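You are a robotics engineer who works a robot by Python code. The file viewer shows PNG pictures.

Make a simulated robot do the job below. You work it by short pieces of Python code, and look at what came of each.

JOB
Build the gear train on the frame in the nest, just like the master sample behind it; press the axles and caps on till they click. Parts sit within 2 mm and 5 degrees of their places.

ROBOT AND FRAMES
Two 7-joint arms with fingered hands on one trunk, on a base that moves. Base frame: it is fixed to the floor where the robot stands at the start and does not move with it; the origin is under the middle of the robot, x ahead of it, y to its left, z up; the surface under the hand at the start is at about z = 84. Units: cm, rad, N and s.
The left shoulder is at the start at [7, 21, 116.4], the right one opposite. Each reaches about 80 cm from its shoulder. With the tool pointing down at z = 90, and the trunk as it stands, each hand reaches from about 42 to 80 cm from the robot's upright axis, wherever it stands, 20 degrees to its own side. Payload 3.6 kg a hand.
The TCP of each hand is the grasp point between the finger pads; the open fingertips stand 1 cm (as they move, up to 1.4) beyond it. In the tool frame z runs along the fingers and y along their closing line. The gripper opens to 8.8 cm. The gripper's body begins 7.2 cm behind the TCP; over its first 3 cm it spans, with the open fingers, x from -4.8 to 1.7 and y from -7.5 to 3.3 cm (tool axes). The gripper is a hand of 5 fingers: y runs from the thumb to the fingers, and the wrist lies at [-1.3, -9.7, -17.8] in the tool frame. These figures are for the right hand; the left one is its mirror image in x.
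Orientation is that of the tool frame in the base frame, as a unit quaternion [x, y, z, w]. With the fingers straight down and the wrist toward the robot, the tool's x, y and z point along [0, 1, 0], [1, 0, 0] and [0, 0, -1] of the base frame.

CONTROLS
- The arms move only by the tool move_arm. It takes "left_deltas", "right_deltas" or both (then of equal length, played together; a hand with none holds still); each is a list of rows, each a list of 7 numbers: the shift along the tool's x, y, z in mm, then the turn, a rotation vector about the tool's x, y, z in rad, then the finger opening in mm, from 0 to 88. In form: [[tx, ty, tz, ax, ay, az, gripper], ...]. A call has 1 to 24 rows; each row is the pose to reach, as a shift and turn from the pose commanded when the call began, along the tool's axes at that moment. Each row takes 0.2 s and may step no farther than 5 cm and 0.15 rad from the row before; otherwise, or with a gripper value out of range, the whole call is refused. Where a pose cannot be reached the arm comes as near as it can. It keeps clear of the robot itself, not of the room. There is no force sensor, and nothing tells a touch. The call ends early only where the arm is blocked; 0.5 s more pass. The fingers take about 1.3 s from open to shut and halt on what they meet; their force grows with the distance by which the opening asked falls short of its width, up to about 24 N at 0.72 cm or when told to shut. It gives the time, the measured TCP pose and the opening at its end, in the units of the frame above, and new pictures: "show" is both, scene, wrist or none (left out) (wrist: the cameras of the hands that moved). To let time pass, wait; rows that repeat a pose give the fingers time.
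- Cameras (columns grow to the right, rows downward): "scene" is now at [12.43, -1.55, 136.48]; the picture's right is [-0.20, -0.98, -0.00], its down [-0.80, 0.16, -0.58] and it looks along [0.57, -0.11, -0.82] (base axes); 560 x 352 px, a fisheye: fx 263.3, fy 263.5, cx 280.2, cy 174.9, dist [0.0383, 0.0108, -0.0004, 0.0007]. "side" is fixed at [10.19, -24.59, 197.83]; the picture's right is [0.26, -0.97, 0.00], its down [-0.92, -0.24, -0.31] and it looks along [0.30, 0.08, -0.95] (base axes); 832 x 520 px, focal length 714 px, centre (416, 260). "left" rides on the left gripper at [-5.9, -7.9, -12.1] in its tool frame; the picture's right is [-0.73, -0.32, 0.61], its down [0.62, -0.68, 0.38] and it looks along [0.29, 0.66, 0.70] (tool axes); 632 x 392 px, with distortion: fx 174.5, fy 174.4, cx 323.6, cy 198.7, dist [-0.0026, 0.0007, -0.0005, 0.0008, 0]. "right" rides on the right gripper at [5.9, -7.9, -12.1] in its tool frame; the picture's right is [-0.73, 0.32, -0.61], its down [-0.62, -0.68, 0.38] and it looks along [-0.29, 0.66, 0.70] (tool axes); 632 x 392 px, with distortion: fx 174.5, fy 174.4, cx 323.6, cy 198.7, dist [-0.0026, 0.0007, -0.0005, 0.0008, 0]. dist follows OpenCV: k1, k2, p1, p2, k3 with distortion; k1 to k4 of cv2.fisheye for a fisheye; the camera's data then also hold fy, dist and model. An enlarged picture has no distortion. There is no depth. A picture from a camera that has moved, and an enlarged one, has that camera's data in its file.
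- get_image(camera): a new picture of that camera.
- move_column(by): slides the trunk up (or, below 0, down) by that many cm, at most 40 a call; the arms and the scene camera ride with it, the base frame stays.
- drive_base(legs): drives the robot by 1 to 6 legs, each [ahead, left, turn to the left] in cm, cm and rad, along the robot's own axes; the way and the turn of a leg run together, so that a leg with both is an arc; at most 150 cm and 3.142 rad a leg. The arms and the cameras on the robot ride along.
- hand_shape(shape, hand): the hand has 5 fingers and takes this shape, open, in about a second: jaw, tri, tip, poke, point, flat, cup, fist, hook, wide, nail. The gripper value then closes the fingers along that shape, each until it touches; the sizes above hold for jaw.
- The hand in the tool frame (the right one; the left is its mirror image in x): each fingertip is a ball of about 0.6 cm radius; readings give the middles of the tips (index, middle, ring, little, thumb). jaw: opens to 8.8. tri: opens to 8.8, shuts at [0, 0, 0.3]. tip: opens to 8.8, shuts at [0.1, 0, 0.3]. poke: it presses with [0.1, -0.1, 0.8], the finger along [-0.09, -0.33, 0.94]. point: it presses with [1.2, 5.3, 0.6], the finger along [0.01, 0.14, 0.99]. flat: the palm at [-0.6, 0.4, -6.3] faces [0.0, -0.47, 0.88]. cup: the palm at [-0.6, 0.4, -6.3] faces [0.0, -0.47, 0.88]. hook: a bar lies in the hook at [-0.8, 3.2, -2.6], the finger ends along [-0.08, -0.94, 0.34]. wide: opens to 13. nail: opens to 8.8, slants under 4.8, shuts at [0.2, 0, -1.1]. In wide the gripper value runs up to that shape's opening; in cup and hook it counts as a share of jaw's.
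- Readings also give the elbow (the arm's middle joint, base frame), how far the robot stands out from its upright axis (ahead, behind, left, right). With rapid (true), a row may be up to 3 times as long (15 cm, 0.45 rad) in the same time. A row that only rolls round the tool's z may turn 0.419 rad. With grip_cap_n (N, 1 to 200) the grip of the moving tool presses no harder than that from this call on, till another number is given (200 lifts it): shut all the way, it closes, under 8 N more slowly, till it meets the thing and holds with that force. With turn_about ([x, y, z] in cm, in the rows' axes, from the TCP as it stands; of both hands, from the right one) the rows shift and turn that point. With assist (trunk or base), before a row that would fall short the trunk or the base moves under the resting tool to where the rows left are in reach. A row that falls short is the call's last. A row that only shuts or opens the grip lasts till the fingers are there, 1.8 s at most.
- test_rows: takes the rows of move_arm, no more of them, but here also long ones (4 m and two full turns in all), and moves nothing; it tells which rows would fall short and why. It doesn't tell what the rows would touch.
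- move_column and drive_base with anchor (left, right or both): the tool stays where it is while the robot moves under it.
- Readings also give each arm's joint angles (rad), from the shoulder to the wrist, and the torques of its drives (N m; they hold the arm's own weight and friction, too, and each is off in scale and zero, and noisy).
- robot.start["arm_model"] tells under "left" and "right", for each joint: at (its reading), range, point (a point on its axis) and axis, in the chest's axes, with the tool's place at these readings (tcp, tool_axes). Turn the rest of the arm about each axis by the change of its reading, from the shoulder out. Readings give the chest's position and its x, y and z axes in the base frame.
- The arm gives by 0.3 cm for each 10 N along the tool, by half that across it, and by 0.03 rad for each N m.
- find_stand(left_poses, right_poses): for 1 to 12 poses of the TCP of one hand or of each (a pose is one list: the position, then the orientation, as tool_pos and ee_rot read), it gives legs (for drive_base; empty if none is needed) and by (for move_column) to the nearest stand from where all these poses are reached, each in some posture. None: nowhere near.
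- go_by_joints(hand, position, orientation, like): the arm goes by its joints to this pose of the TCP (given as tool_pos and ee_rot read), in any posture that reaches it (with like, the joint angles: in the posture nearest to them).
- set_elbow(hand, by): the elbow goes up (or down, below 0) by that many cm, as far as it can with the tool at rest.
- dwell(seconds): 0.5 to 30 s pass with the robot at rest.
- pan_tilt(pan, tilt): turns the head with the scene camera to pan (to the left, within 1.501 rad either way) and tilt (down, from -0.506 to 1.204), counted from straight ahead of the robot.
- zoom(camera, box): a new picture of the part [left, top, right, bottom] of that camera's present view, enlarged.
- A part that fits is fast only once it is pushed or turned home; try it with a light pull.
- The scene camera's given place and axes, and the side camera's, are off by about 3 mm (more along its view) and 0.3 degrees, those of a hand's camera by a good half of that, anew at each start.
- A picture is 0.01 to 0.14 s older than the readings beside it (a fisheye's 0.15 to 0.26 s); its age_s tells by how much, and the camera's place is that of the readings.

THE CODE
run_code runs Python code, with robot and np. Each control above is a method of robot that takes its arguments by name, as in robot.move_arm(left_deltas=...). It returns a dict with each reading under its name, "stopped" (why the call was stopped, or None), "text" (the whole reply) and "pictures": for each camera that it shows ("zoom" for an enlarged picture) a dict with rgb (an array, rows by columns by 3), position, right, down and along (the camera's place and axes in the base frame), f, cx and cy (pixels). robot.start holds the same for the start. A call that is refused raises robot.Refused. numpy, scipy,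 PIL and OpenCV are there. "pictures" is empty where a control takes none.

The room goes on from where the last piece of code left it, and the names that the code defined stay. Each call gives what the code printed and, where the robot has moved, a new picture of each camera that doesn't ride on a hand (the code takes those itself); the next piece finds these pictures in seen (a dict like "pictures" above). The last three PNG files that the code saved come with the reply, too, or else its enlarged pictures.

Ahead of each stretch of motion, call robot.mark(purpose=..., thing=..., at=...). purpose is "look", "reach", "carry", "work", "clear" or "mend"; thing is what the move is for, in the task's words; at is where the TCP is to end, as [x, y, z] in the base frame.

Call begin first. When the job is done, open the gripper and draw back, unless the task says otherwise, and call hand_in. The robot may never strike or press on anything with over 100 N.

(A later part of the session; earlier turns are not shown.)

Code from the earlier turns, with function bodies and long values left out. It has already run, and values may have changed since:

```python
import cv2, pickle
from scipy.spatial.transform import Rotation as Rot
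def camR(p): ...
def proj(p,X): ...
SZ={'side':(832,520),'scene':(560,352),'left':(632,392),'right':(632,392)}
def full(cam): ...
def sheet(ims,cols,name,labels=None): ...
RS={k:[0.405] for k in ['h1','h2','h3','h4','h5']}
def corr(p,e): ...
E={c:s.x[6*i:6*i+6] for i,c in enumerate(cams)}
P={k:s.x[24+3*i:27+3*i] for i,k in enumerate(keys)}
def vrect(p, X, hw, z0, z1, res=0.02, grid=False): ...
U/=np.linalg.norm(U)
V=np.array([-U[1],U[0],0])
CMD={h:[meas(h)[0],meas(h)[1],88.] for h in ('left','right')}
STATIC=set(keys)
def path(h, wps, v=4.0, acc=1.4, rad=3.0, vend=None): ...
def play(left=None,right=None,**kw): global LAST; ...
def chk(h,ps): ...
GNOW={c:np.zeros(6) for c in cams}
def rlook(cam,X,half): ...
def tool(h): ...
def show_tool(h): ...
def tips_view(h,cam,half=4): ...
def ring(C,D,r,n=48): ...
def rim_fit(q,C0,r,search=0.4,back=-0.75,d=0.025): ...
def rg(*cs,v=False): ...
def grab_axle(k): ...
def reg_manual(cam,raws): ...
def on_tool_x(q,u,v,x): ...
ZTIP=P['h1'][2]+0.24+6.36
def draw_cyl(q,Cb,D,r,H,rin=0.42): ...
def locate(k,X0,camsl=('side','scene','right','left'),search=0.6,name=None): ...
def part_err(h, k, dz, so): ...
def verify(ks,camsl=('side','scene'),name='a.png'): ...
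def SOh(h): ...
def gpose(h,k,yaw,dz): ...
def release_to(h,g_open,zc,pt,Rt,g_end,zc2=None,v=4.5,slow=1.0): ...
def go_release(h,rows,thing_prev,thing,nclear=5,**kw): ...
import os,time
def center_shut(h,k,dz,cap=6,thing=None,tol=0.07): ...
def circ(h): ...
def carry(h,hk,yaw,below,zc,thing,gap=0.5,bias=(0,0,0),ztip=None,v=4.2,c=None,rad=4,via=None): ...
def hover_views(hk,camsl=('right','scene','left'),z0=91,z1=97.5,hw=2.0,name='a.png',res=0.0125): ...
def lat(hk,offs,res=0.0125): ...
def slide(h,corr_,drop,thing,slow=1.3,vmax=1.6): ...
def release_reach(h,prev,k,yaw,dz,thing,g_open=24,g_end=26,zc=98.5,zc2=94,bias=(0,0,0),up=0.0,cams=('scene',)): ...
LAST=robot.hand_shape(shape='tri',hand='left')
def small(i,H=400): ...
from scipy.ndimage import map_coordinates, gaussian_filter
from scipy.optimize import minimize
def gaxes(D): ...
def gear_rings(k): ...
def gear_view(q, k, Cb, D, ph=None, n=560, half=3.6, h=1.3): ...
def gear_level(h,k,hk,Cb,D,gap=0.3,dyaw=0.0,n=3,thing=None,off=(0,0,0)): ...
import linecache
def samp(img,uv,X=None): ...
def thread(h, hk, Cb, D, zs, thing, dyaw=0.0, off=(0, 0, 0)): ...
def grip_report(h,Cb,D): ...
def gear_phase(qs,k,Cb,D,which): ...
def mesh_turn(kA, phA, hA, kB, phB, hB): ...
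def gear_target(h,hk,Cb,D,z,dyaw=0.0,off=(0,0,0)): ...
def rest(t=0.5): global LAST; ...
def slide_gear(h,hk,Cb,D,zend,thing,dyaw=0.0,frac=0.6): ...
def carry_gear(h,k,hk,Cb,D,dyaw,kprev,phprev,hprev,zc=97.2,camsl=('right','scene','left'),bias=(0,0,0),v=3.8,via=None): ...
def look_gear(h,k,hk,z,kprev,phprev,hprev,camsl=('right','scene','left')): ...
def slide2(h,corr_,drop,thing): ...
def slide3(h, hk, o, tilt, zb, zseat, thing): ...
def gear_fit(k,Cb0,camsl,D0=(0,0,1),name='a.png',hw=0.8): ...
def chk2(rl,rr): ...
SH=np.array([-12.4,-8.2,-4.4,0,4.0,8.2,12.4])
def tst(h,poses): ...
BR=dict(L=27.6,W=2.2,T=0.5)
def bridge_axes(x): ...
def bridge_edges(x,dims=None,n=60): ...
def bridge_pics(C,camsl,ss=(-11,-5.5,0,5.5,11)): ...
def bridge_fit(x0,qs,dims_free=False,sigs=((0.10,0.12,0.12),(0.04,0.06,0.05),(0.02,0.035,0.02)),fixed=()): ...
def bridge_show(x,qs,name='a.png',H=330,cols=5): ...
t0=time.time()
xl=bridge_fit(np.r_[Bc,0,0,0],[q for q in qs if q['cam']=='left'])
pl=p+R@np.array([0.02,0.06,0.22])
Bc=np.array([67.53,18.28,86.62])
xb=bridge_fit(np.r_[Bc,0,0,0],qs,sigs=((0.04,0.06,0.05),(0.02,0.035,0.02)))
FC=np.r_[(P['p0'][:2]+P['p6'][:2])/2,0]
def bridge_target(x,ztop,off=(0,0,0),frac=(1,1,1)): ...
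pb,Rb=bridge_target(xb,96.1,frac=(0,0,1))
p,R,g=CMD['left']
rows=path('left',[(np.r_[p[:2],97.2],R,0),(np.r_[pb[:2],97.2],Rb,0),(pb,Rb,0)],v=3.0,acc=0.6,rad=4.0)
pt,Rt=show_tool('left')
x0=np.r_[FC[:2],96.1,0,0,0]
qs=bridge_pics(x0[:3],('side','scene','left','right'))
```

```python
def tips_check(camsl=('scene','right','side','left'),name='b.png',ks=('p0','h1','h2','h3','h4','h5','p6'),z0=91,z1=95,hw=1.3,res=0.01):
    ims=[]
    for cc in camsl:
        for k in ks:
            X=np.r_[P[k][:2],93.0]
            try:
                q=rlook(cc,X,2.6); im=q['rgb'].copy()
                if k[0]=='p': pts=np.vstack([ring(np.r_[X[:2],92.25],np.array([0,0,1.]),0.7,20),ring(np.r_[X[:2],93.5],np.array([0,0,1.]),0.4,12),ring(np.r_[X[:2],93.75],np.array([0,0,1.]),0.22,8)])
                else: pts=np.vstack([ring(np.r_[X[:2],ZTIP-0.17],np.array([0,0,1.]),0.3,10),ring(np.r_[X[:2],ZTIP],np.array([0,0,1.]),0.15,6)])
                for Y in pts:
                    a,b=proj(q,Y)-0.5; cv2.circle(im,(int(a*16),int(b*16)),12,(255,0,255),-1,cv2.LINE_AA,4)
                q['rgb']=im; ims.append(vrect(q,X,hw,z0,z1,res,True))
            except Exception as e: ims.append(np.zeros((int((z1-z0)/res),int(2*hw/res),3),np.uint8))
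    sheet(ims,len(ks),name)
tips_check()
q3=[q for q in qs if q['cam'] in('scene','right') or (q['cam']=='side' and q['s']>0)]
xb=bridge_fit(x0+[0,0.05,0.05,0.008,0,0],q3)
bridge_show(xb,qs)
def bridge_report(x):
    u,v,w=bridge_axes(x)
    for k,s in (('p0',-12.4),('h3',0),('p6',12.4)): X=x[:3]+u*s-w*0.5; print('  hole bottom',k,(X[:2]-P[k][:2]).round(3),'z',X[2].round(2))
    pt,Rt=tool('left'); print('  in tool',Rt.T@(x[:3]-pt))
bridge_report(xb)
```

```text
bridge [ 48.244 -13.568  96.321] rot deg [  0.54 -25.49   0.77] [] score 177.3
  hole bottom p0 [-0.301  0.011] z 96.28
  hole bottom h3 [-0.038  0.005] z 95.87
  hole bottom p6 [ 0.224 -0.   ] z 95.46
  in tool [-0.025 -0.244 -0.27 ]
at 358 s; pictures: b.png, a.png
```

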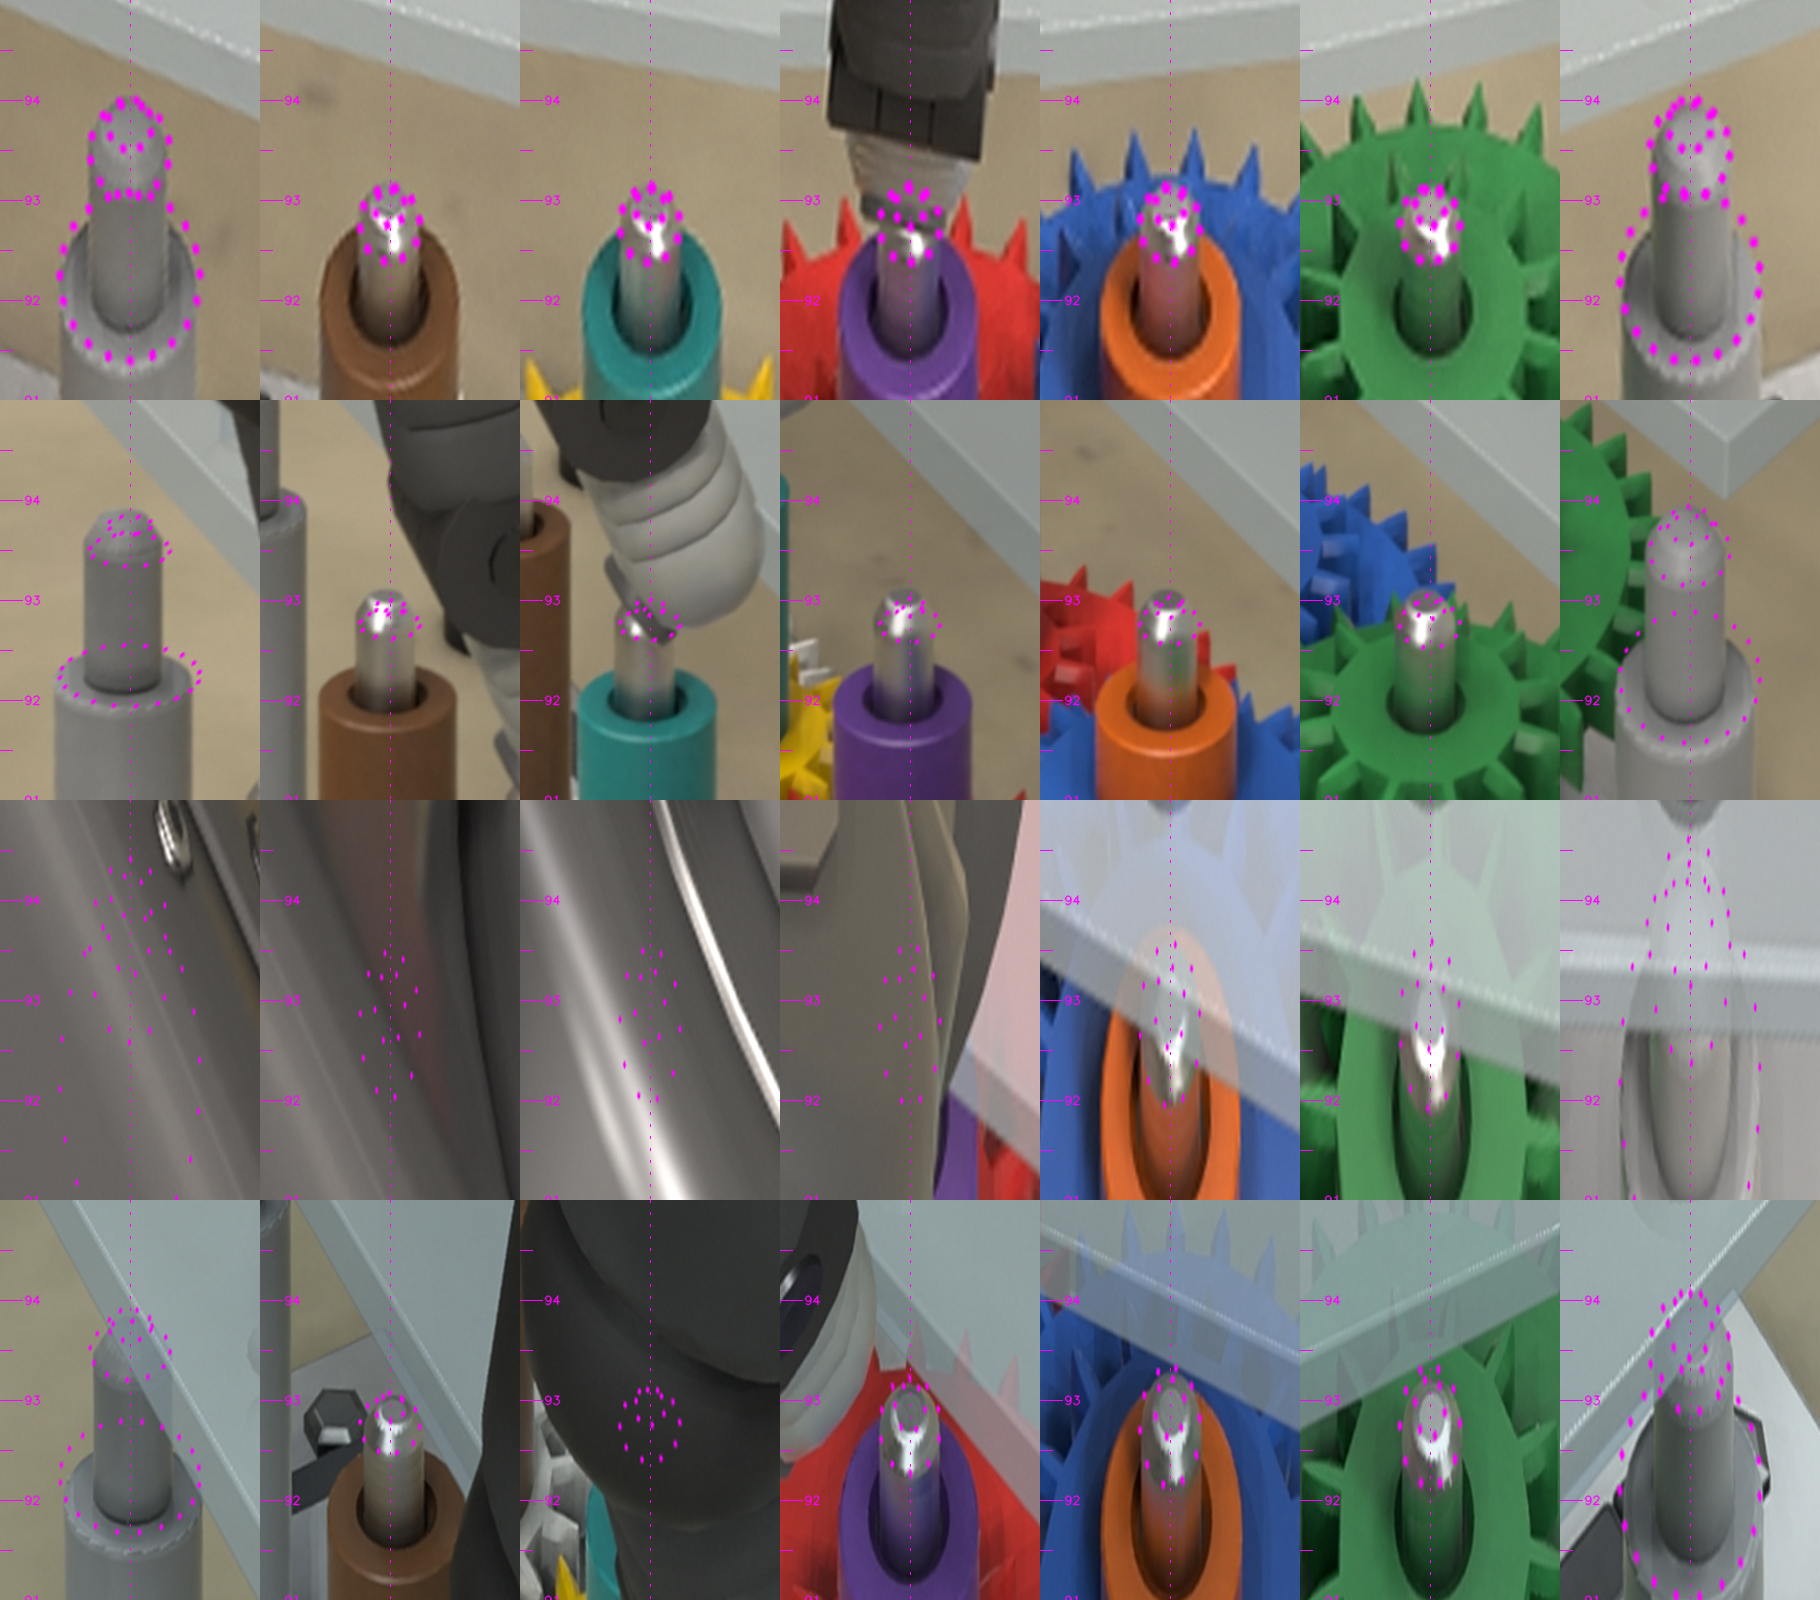

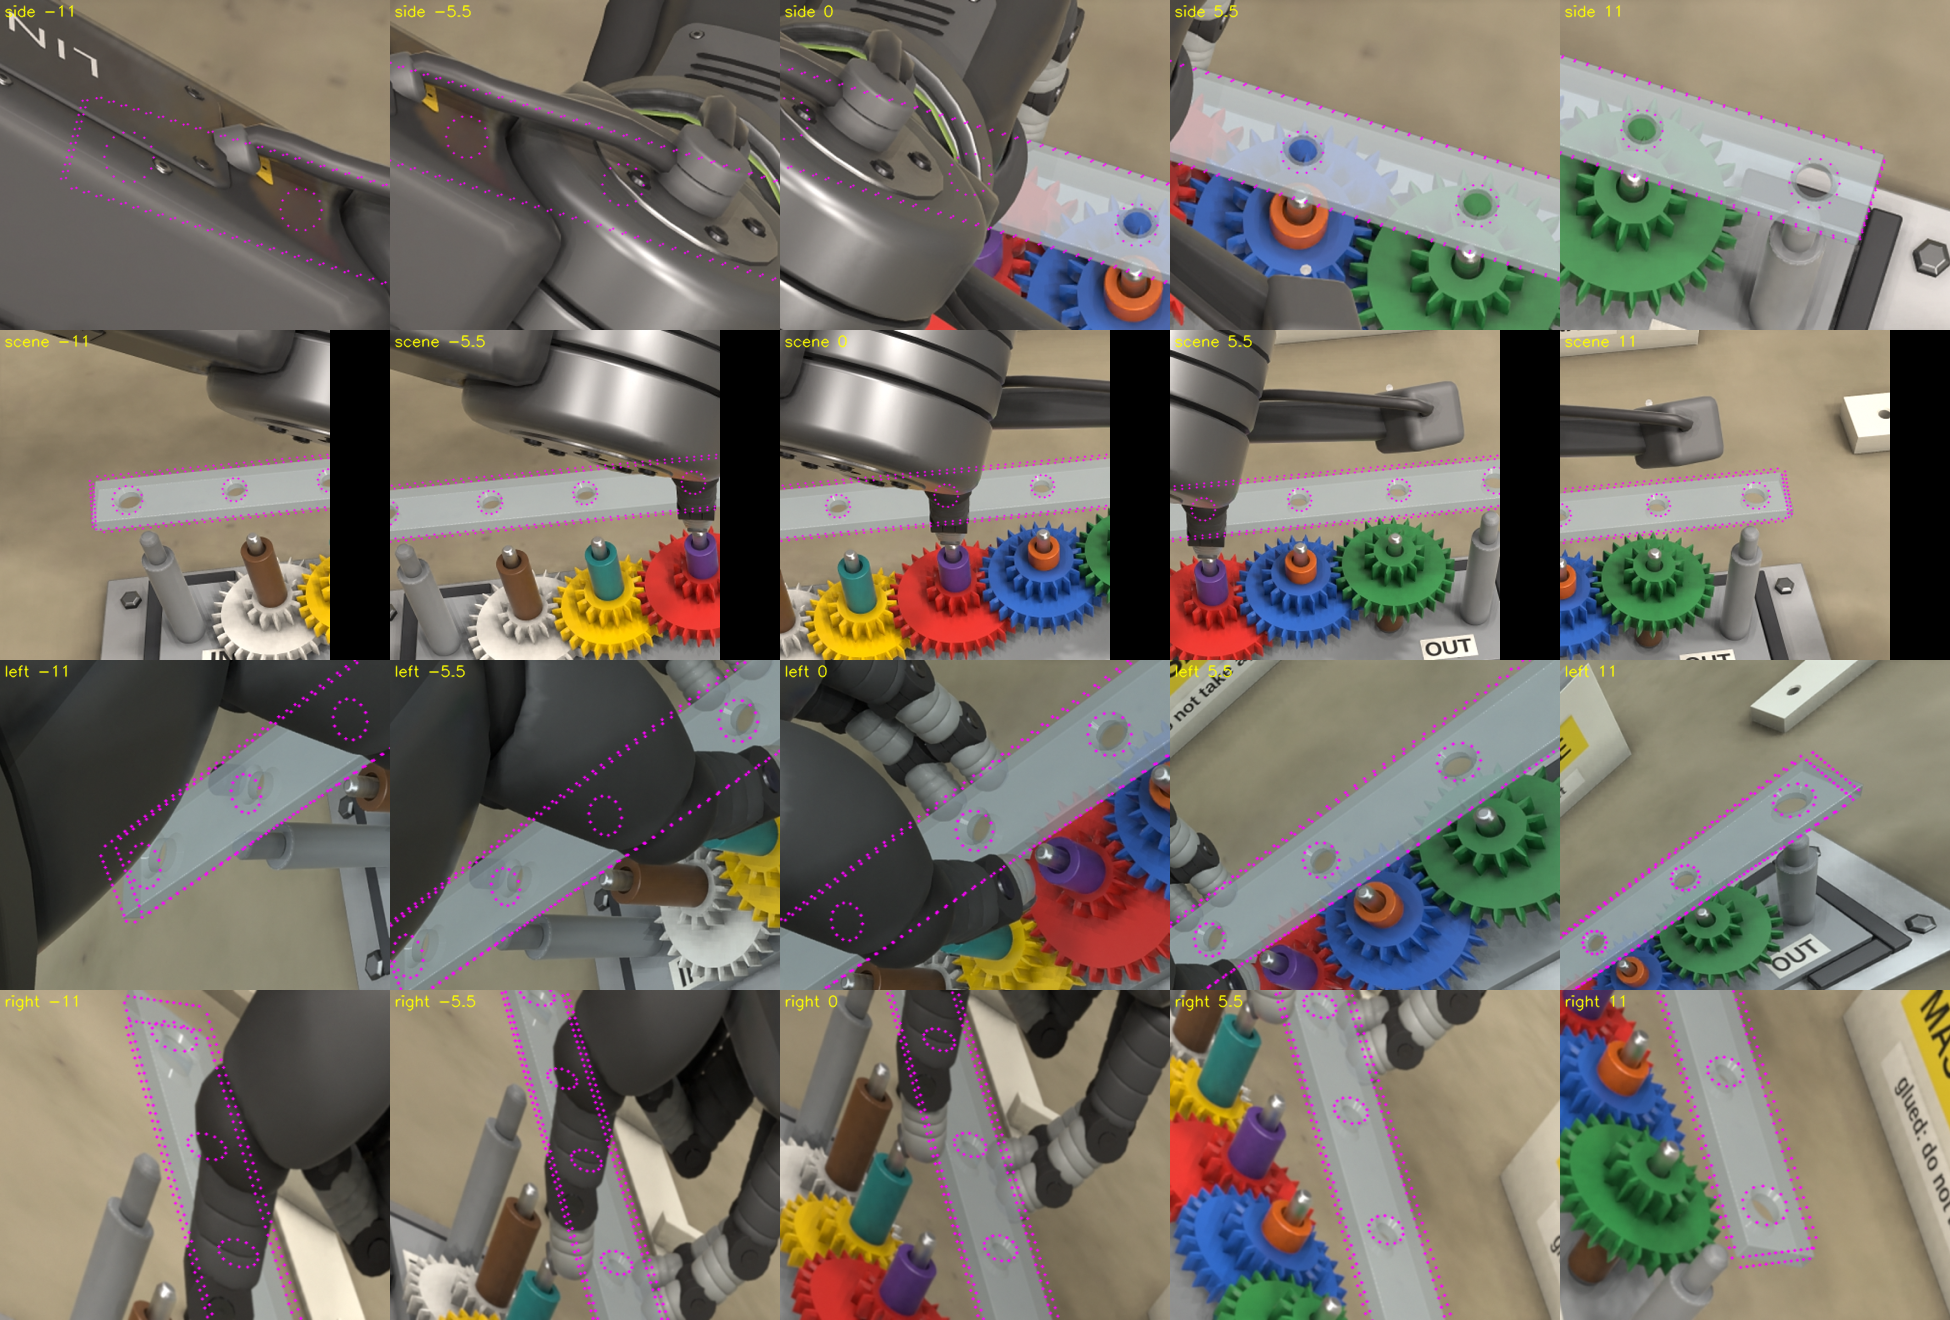

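```python
for i,k in enumerate(('h1','h2','h3','h4')):
    X=np.r_[P[k][:2],91.98]; q=rlook('scene',X,2.5); Cc,sc=rim_fit(q,X,0.69,search=0.2); print(k,(Cc-X).round(3),round(sc,1))
    P['s%d'%(i+1)]=Cc; RS['s%d'%(i+1)]=[0.69]; STATIC.add('s%d'%(i+1))
rg('left','right',v=True); show_tool('left')
def bridge_fit(x0,qs,sigs=((0.08,0.10,0.10),(0.035,0.055,0.05),(0.02,0.03,0.02)),roll_sig=0.06):
    L,W,T=BR['L'],BR['W'],BR['T']; s=np.linspace(-L/2+0.3,L/2-0.3,110); t=np.linspace(-W/2+0.15,W/2-0.15,16)
    def score(x,ims,d):
        u,v,w=bridge_axes(x); C=x[:3]; tot=0
        for q,im in zip(qs,ims):
            cam=q['position']-C; Xs=[];Ns=[]
            m=np.abs(s-q['s'])<2.8
            for sg in (1,-1):
                dz=-T if sg*(cam@v)>W/2 else 0
                X=C+s[m,None]*u+sg*W/2*v+dz*w; n=np.cross(u,X-q['position']); n/=np.linalg.norm(n,axis=1,keepdims=True); n*=np.sign(n@v*sg)[:,None]; Xs.append(X); Ns.append(n)
                if sg*q['s']>10:
                    dz=-T if sg*(cam@u)>L/2 else 0
                    X=C+t[:,None]*v+sg*L/2*u+dz*w; n=np.cross(v,X-q['position']); n/=np.linalg.norm(n,axis=1,keepdims=True); n*=np.sign(n@u*sg)[:,None]; Xs.append(X); Ns.append(n)
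            X=np.vstack(Xs); n=np.vstack(Ns)
            A=samp(im,q,X-n*d); B=samp(im,q,X+n*d); uv=proj(q,X); H_,W_=im.shape[:2]; ok=(uv[:,0]>3)&(uv[:,1]>3)&(uv[:,0]<W_-3)&(uv[:,1]<H_-3)
            # inside is paler and less saturated than outside
            satA=(A.max(1)-A.min(1))/(A.max(1)+10); satB=(B.max(1)-B.min(1))/(B.max(1)+10)
            g=((A[:,2]-A[:,0])-(B[:,2]-B[:,0]))/(A+B+20).mean(1)*2
            g=np.maximum(g,(satB-satA)*0.6)
            tot+=(np.clip(g,-0.01,0.12)*ok).sum()
        return tot-0.15*(x[3:6]@U/roll_sig)**2
    y=np.array(x0,float)
    for sig,d,st in sigs:
        ims=[gaussian_filter(q['rgb'].astype(float),(sig*q['f']/np.linalg.norm(q['position']-y[:3]),)*2+(0,)) for q in qs]
        steps=np.r_[st,st,st,st/12,st/3,st/12]
        for rep_ in range(2):
            y=minimize(lambda y:-score(y,ims,d),y,method='Nelder-Mead',options=dict(initial_simplex=np.vstack([y,y+np.diag(steps)]),xatol=0.001,fatol=1e-3,maxfev=350)).x
    print('bridge',y[:3],'rot deg',np.degrees(y[3:6]).round(2),'score',round(score(y,ims,d),1))
    return y
def bpics(C): return [q for q in bridge_pics(C,('side','scene','left','right')) if q['cam']!='side' or q['s']>0]
qs=bpics(x0[:3])
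xb=bridge_fit(x0+[0,0.05,0.05,0.008,0,0],qs); bridge_report(xb); bridge_show(xb,qs,H=400)
xc=bridge_fit(xb,[q for q in qs if q['cam']!='left']); bridge_report(xc)
```

```text
Traceback (most recent call last):
  File "code181", line 2, in <module>
    X=np.r_[P[k][:2],91.98]; q=rlook('scene',X,2.5); Cc,sc=rim_fit(q,X,0.69,search=0.2); print(k,(Cc-X).round(3),round(sc,1))
                                                           ~~~~~~~^^^^^^^^^^^^^^^^^^^^^
  File "code40", line 5, in rim_fit
    return fitcirc(q,C0,r,search=search,step=0.03,d=d,mask=m)
  File "code8", line 19, in fitcirc
    for r in rs:
             ^^
TypeError: 'float' object is not iterable
at 358 s; pictures: 6312_zoom.png
```

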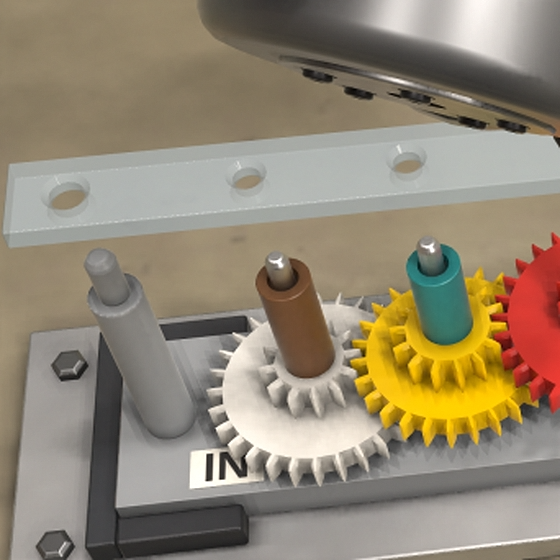

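```python
src=''.join(linecache.getlines('code181')).replace("rim_fit(q,X,0.69,search=0.2)","fitcirc(q,X,[0.69,0.42],search=0.2,step=0.03,d=0.03)").replace("RS['s%d'%(i+1)]=[0.69]","RS['s%d'%(i+1)]=[0.69,0.42]")
exec(src)
```

```text
h1 [0.009 0.012 0.   ] 6.1
h2 [-0.039 -0.025  0.   ] 6.6
h3 [-0.07  0.02  0.  ] 6.5
h4 [-0.062  0.005  0.   ] 7.5
left reg ['b4', 's1', 's3', 's4'] G world [-0.098 -0.026  0.062] [-0.02   0.029  0.052] max 0.018
right reg ['b3', 'b4', 'capB', 's1', 's2', 's3', 's4'] G world [ 0.009  0.031 -0.004] [-0.109  0.023 -0.019] max 0.031
left cam-tool [ 48.449 -13.526  96.102] minus cmd [-0.199  0.36   0.077] minus reading [-0.041  0.104  0.072] rot [-0.003 -0.002 -0.001]
bridge [ 48.395 -13.547  96.216] rot deg [ 1.52 -0.82  0.96] score 82.8
  hole bottom p0 [-0.305  0.04 ] z 96.05
  hole bottom h3 [-0.095  0.033] z 95.72
  hole bottom p6 [0.114 0.028] z 95.38
  in tool [-0.023 -0.053 -0.114]
bridge [ 48.394 -13.555  96.232] rot deg [ 1.56 -0.43  1.03] score 62.6
  hole bottom p0 [-0.322  0.032] z 96.07
  hole bottom h3 [-0.099  0.025] z 95.73
  hole bottom p6 [0.124 0.02 ] z 95.39
  in tool [-0.031 -0.053 -0.131]
at 358 s; pictures: a.png
```

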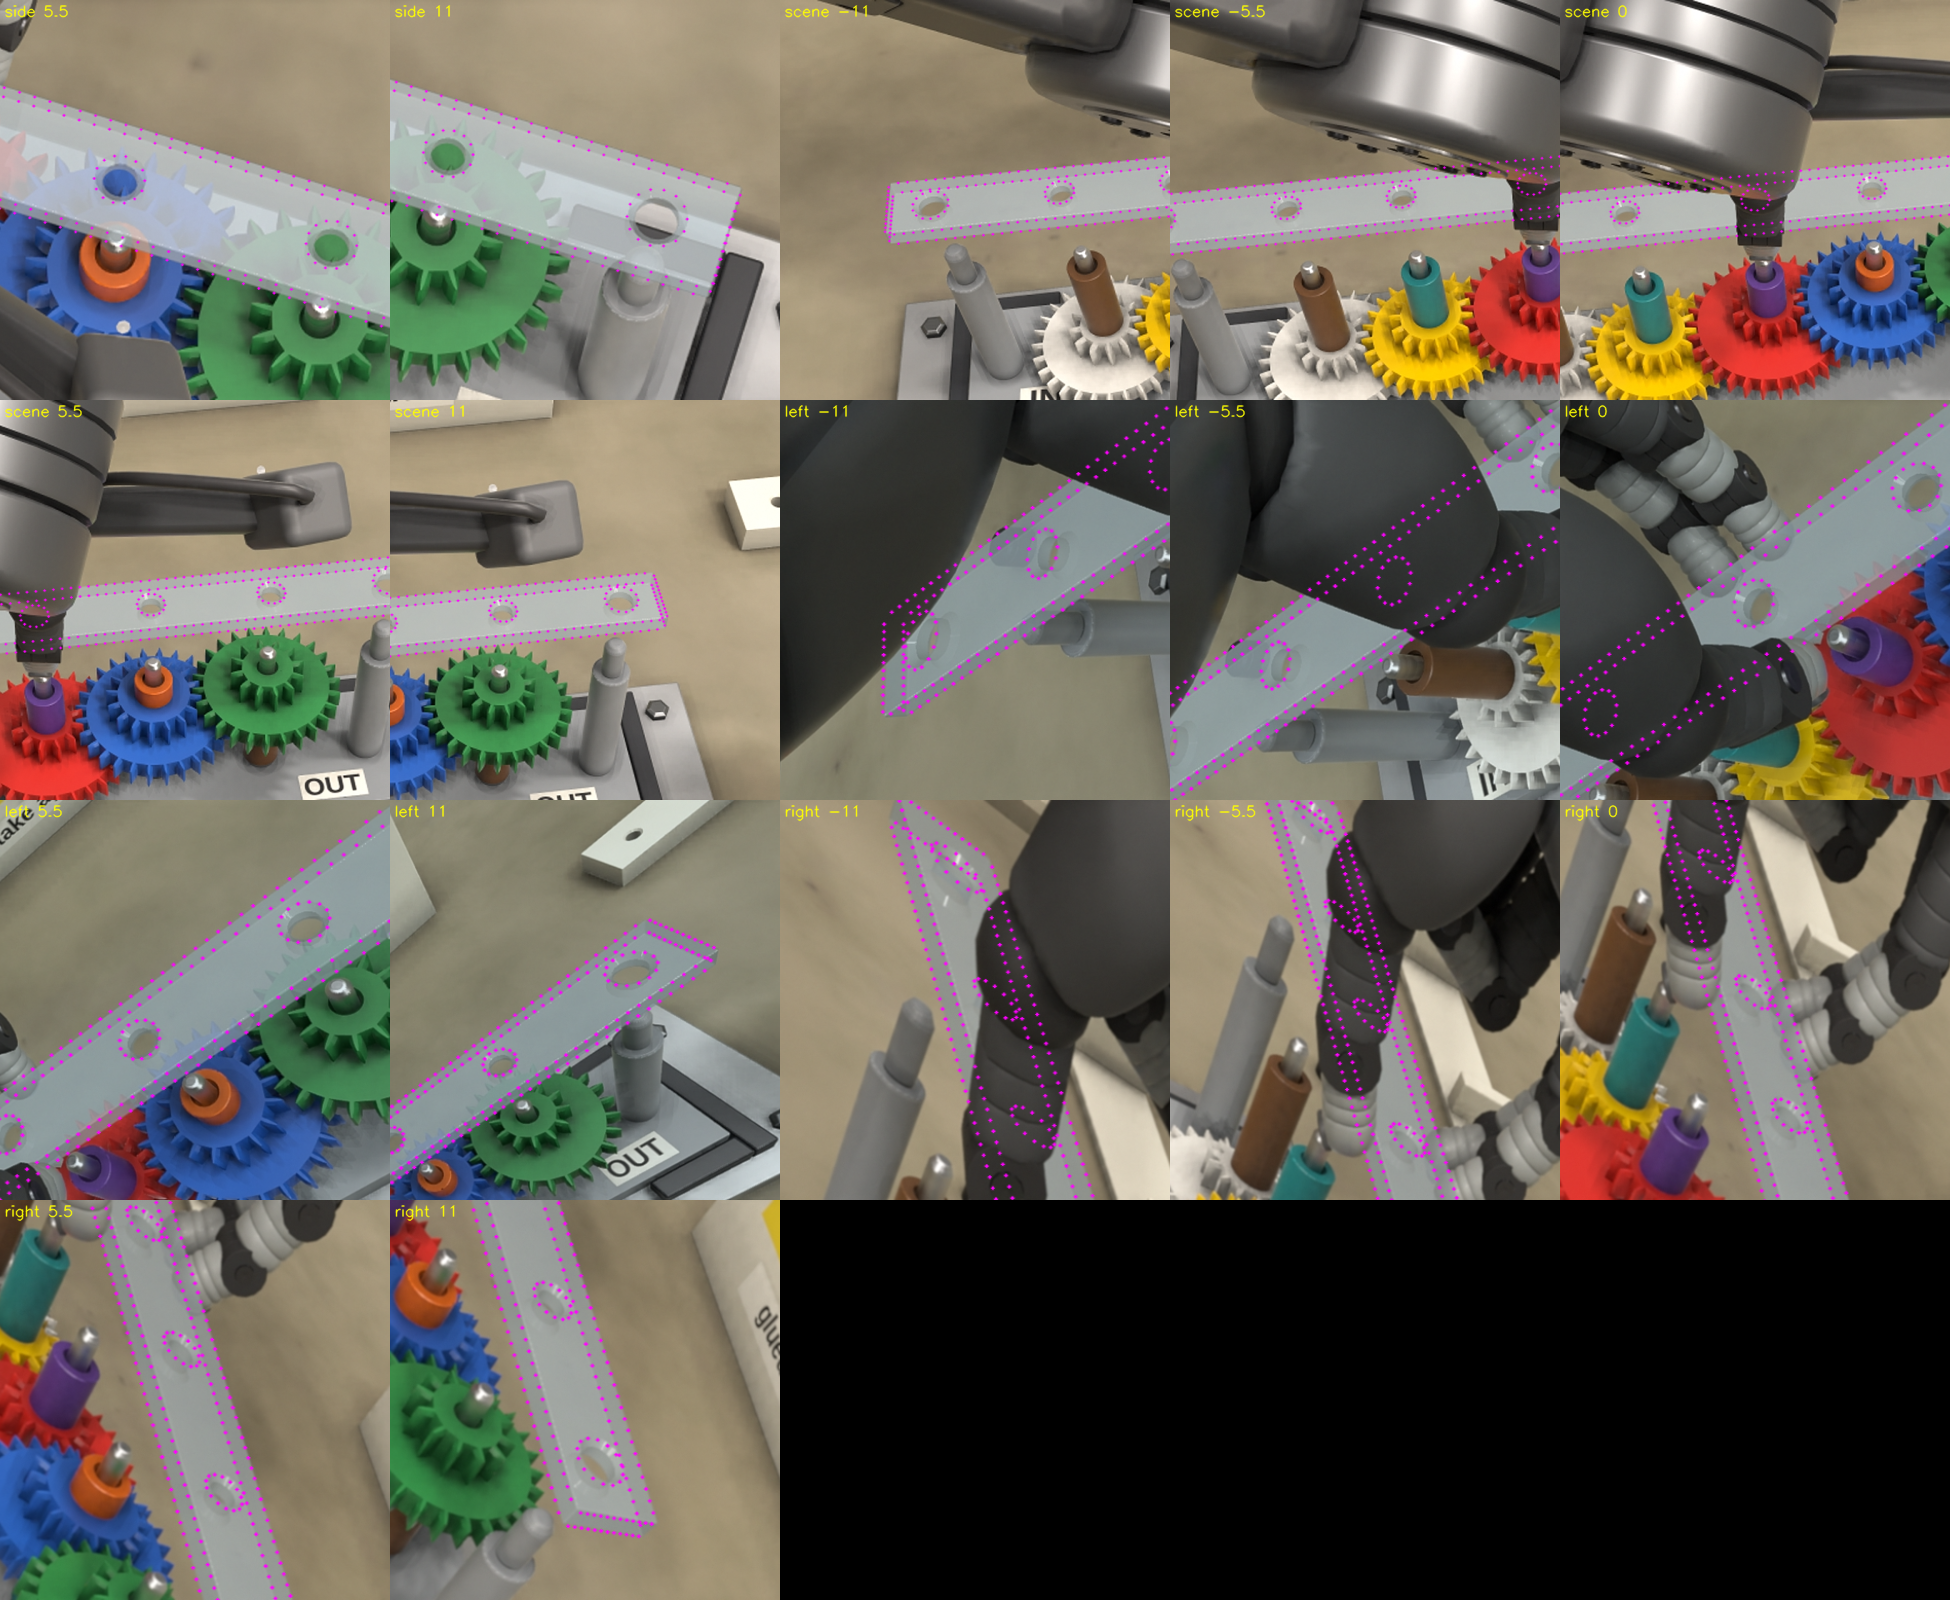

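```python
xb=(xb+xc)/2
pb,Rb=bridge_target(xb,94.55)
rows=path('left',[(pb,Rb,0)],v=0.7,acc=0.4); print(len(rows))
robot.mark(purpose='carry',thing='bridge plate onto the posts',at=pb.tolist())
if chk('left',rows): play(left=rows); rest()
print(LAST['left_fingertips'],LAST['left_opening'])
rg('scene','left','right','side',v=True); pt,Rt=show_tool('left')
x0=np.r_[FC[:2],94.55,0,0,0]
qs=bpics(x0[:3])
xb=bridge_fit(x0,qs); bridge_report(xb); bridge_show(xb,qs,H=400)
xc=bridge_fit(xb,[q for q in qs if q['cam']!='left']); bridge_report(xc)
```

```text
5
left t 359.0 pos [ 48.6  -13.62  94.34] err [-0.15   0.286 -0.009] rot err [-0.    -0.004 -0.002] open 1.65 q [ 1.99  0.2  -2.08  2.04  1.08 -1.16  1.97] chest z 115.37
[[-0.81, 1.33, 0.32], [0.68, 1.5, 0.29], [2.07, -0.45, -5.56], [3.05, -0.37, -5.9], [-0.04, -1.56, 0.28]] 1.65
scene reg ['b1', 'b2', 'b3', 'b4', 'capA', 'capB', 's1', 's2', 's4'] G world [-0.005 -0.008 -0.01 ] [ 0.02   0.014 -0.032] max 0.009
left reg ['b4', 's4'] G world [ 0.004 -0.015  0.029] [-0.051 -0.018  0.037] max 0.025
right reg ['b3', 'b4', 'capB', 's3', 's4'] G world [ 0.001 -0.005 -0.01 ] [-0.026  0.012 -0.023] max 0.019
side reg ['b3', 'b4', 'capA', 'capB', 's4'] G world [-0.  0. -0.] [0. 0. 0.] max 0.034
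left cam-tool [ 48.609 -13.525  94.446] minus cmd [-0.14   0.381  0.097] minus reading [-0.011  0.095  0.136] rot [ 0.003 -0.004 -0.004]
bridge [ 48.542 -13.539  94.559] rot deg [ 0.3  -0.21 -0.2 ] score 78.9
  hole bottom p0 [0.09  0.027] z 94.13
  hole bottom h3 [0.047 0.031] z 94.06
  hole bottom p6 [0.004 0.035] z 93.99
  in tool [-0.019 -0.067 -0.112]
bridge [ 48.538 -13.547  94.569] rot deg [ 0.36 -0.03 -0.1 ] score 57.9
  hole bottom p0 [0.063 0.021] z 94.15
  hole bottom h3 [0.041 0.023] z 94.07
  hole bottom p6 [0.018 0.027] z 93.99
  in tool [-0.028 -0.071 -0.122]
at 360 s; pictures: scene, side, a.png
```

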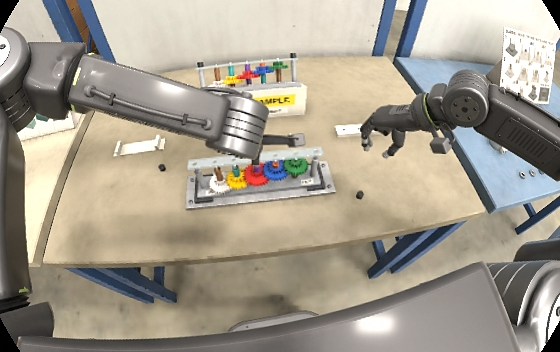

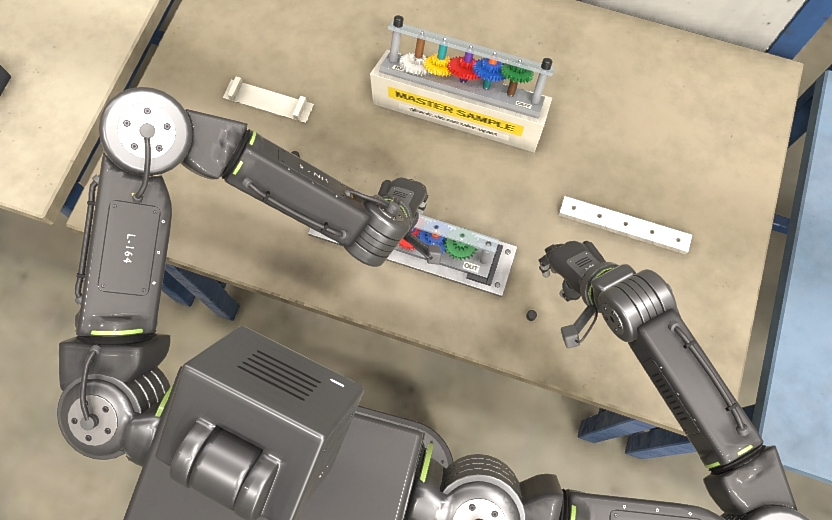

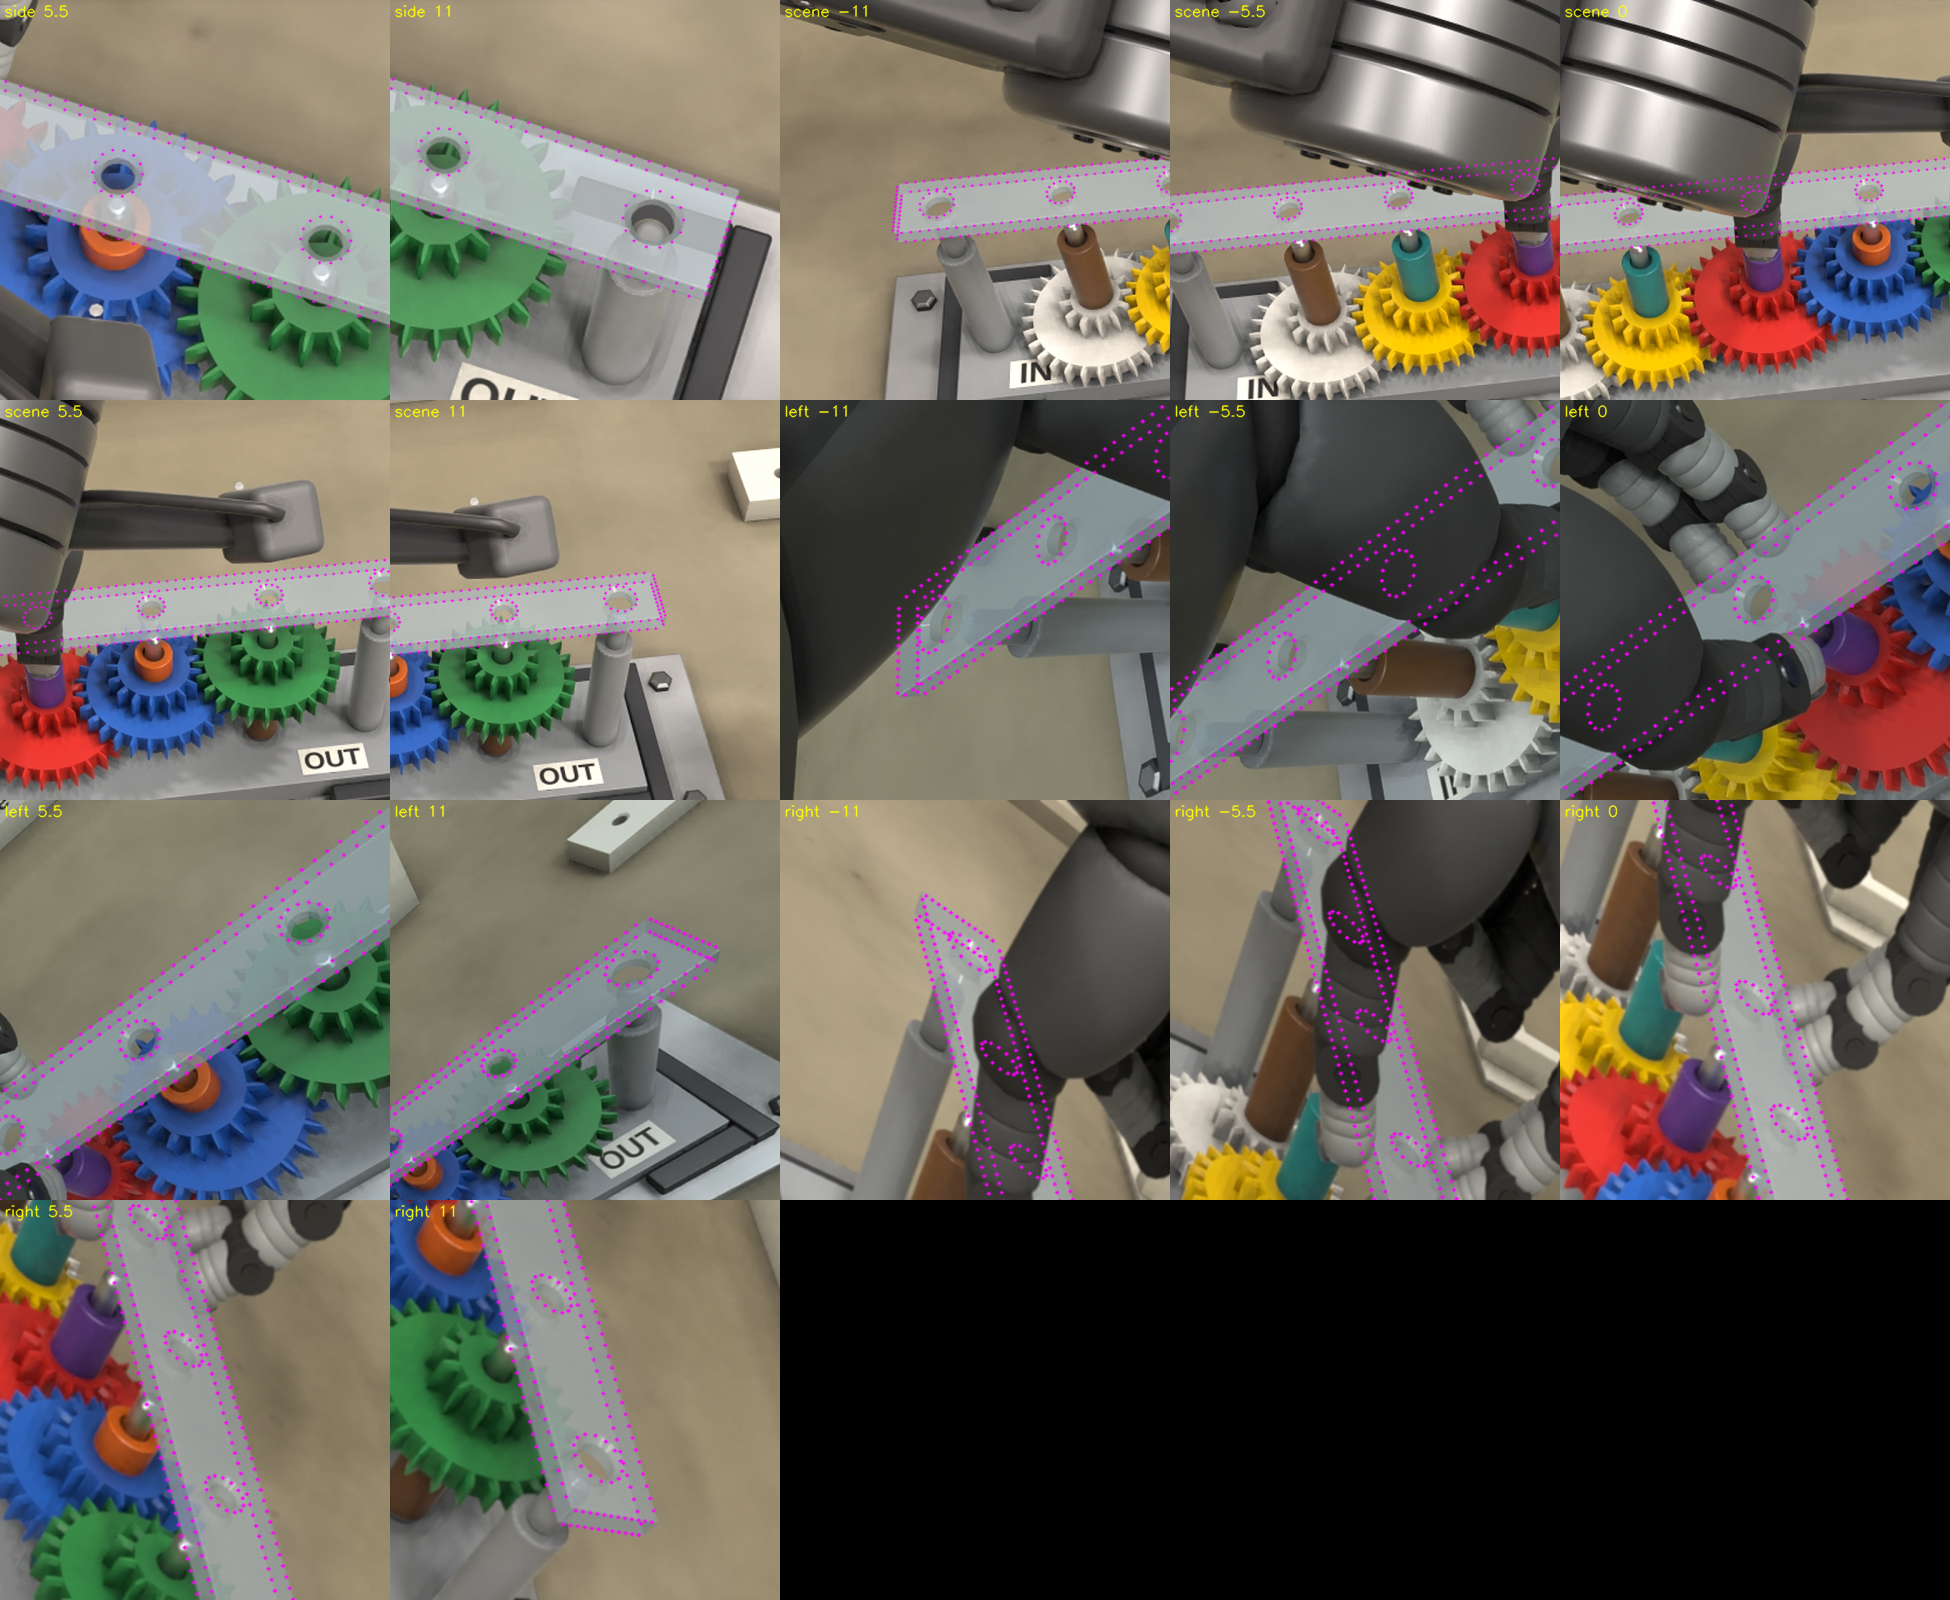

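```python
xb=(xb+xc)/2
for k in ('s1','s2','s3','s4'): STATIC.discard(k)
rows=[(*bridge_target(xb,z,frac=(0.8,0.5,0.8)),0) for z in (94.4,94.15,93.85,93.55,93.25,92.98,92.75)]
robot.mark(purpose='carry',thing='bridge plate down onto the posts and axles',at=rows[-1][0].tolist())
if chk('left',rows): play(left=rows); rest()
print(LAST['left_fingertips'],LAST['left_opening'])
rg('scene','left','right','side'); pt,Rt=show_tool('left')
x0=np.r_[FC[:2],92.75,0,0,0]
qs=bpics(x0[:3])
xb=bridge_fit(x0,qs); bridge_report(xb); bridge_show(xb,qs,H=400)
```

```text
left t 361.3 pos [ 48.58 -13.59  92.6 ] err [-0.127  0.342  0.065] rot err [-0.004 -0.004  0.004] open 1.56 q [ 1.96  0.19 -2.11  2.03  1.03 -1.14  2.01] chest z 115.34
[[-0.7, 1.38, 0.31], [0.68, 1.5, 0.29], [2.07, -0.45, -5.56], [3.05, -0.37, -5.9], [-0.08, -1.54, 0.34]] 1.56
left cam-tool [ 48.61  -13.628  92.576] minus cmd [-0.096  0.304  0.041] minus reading [ 0.03  -0.048 -0.014] rot [-0.    -0.002  0.002]
bridge [ 48.458 -13.584  92.739] rot deg [ 0.18 -1.34  0.02] score 72.7
  hole bottom p0 [-0.033 -0.016] z 92.3
  hole bottom h3 [-0.027 -0.016] z 92.24
  hole bottom p6 [-0.022 -0.014] z 92.18
  in tool [ 0.032 -0.155 -0.163]
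at 362 s; pictures: scene, side, a.png
```

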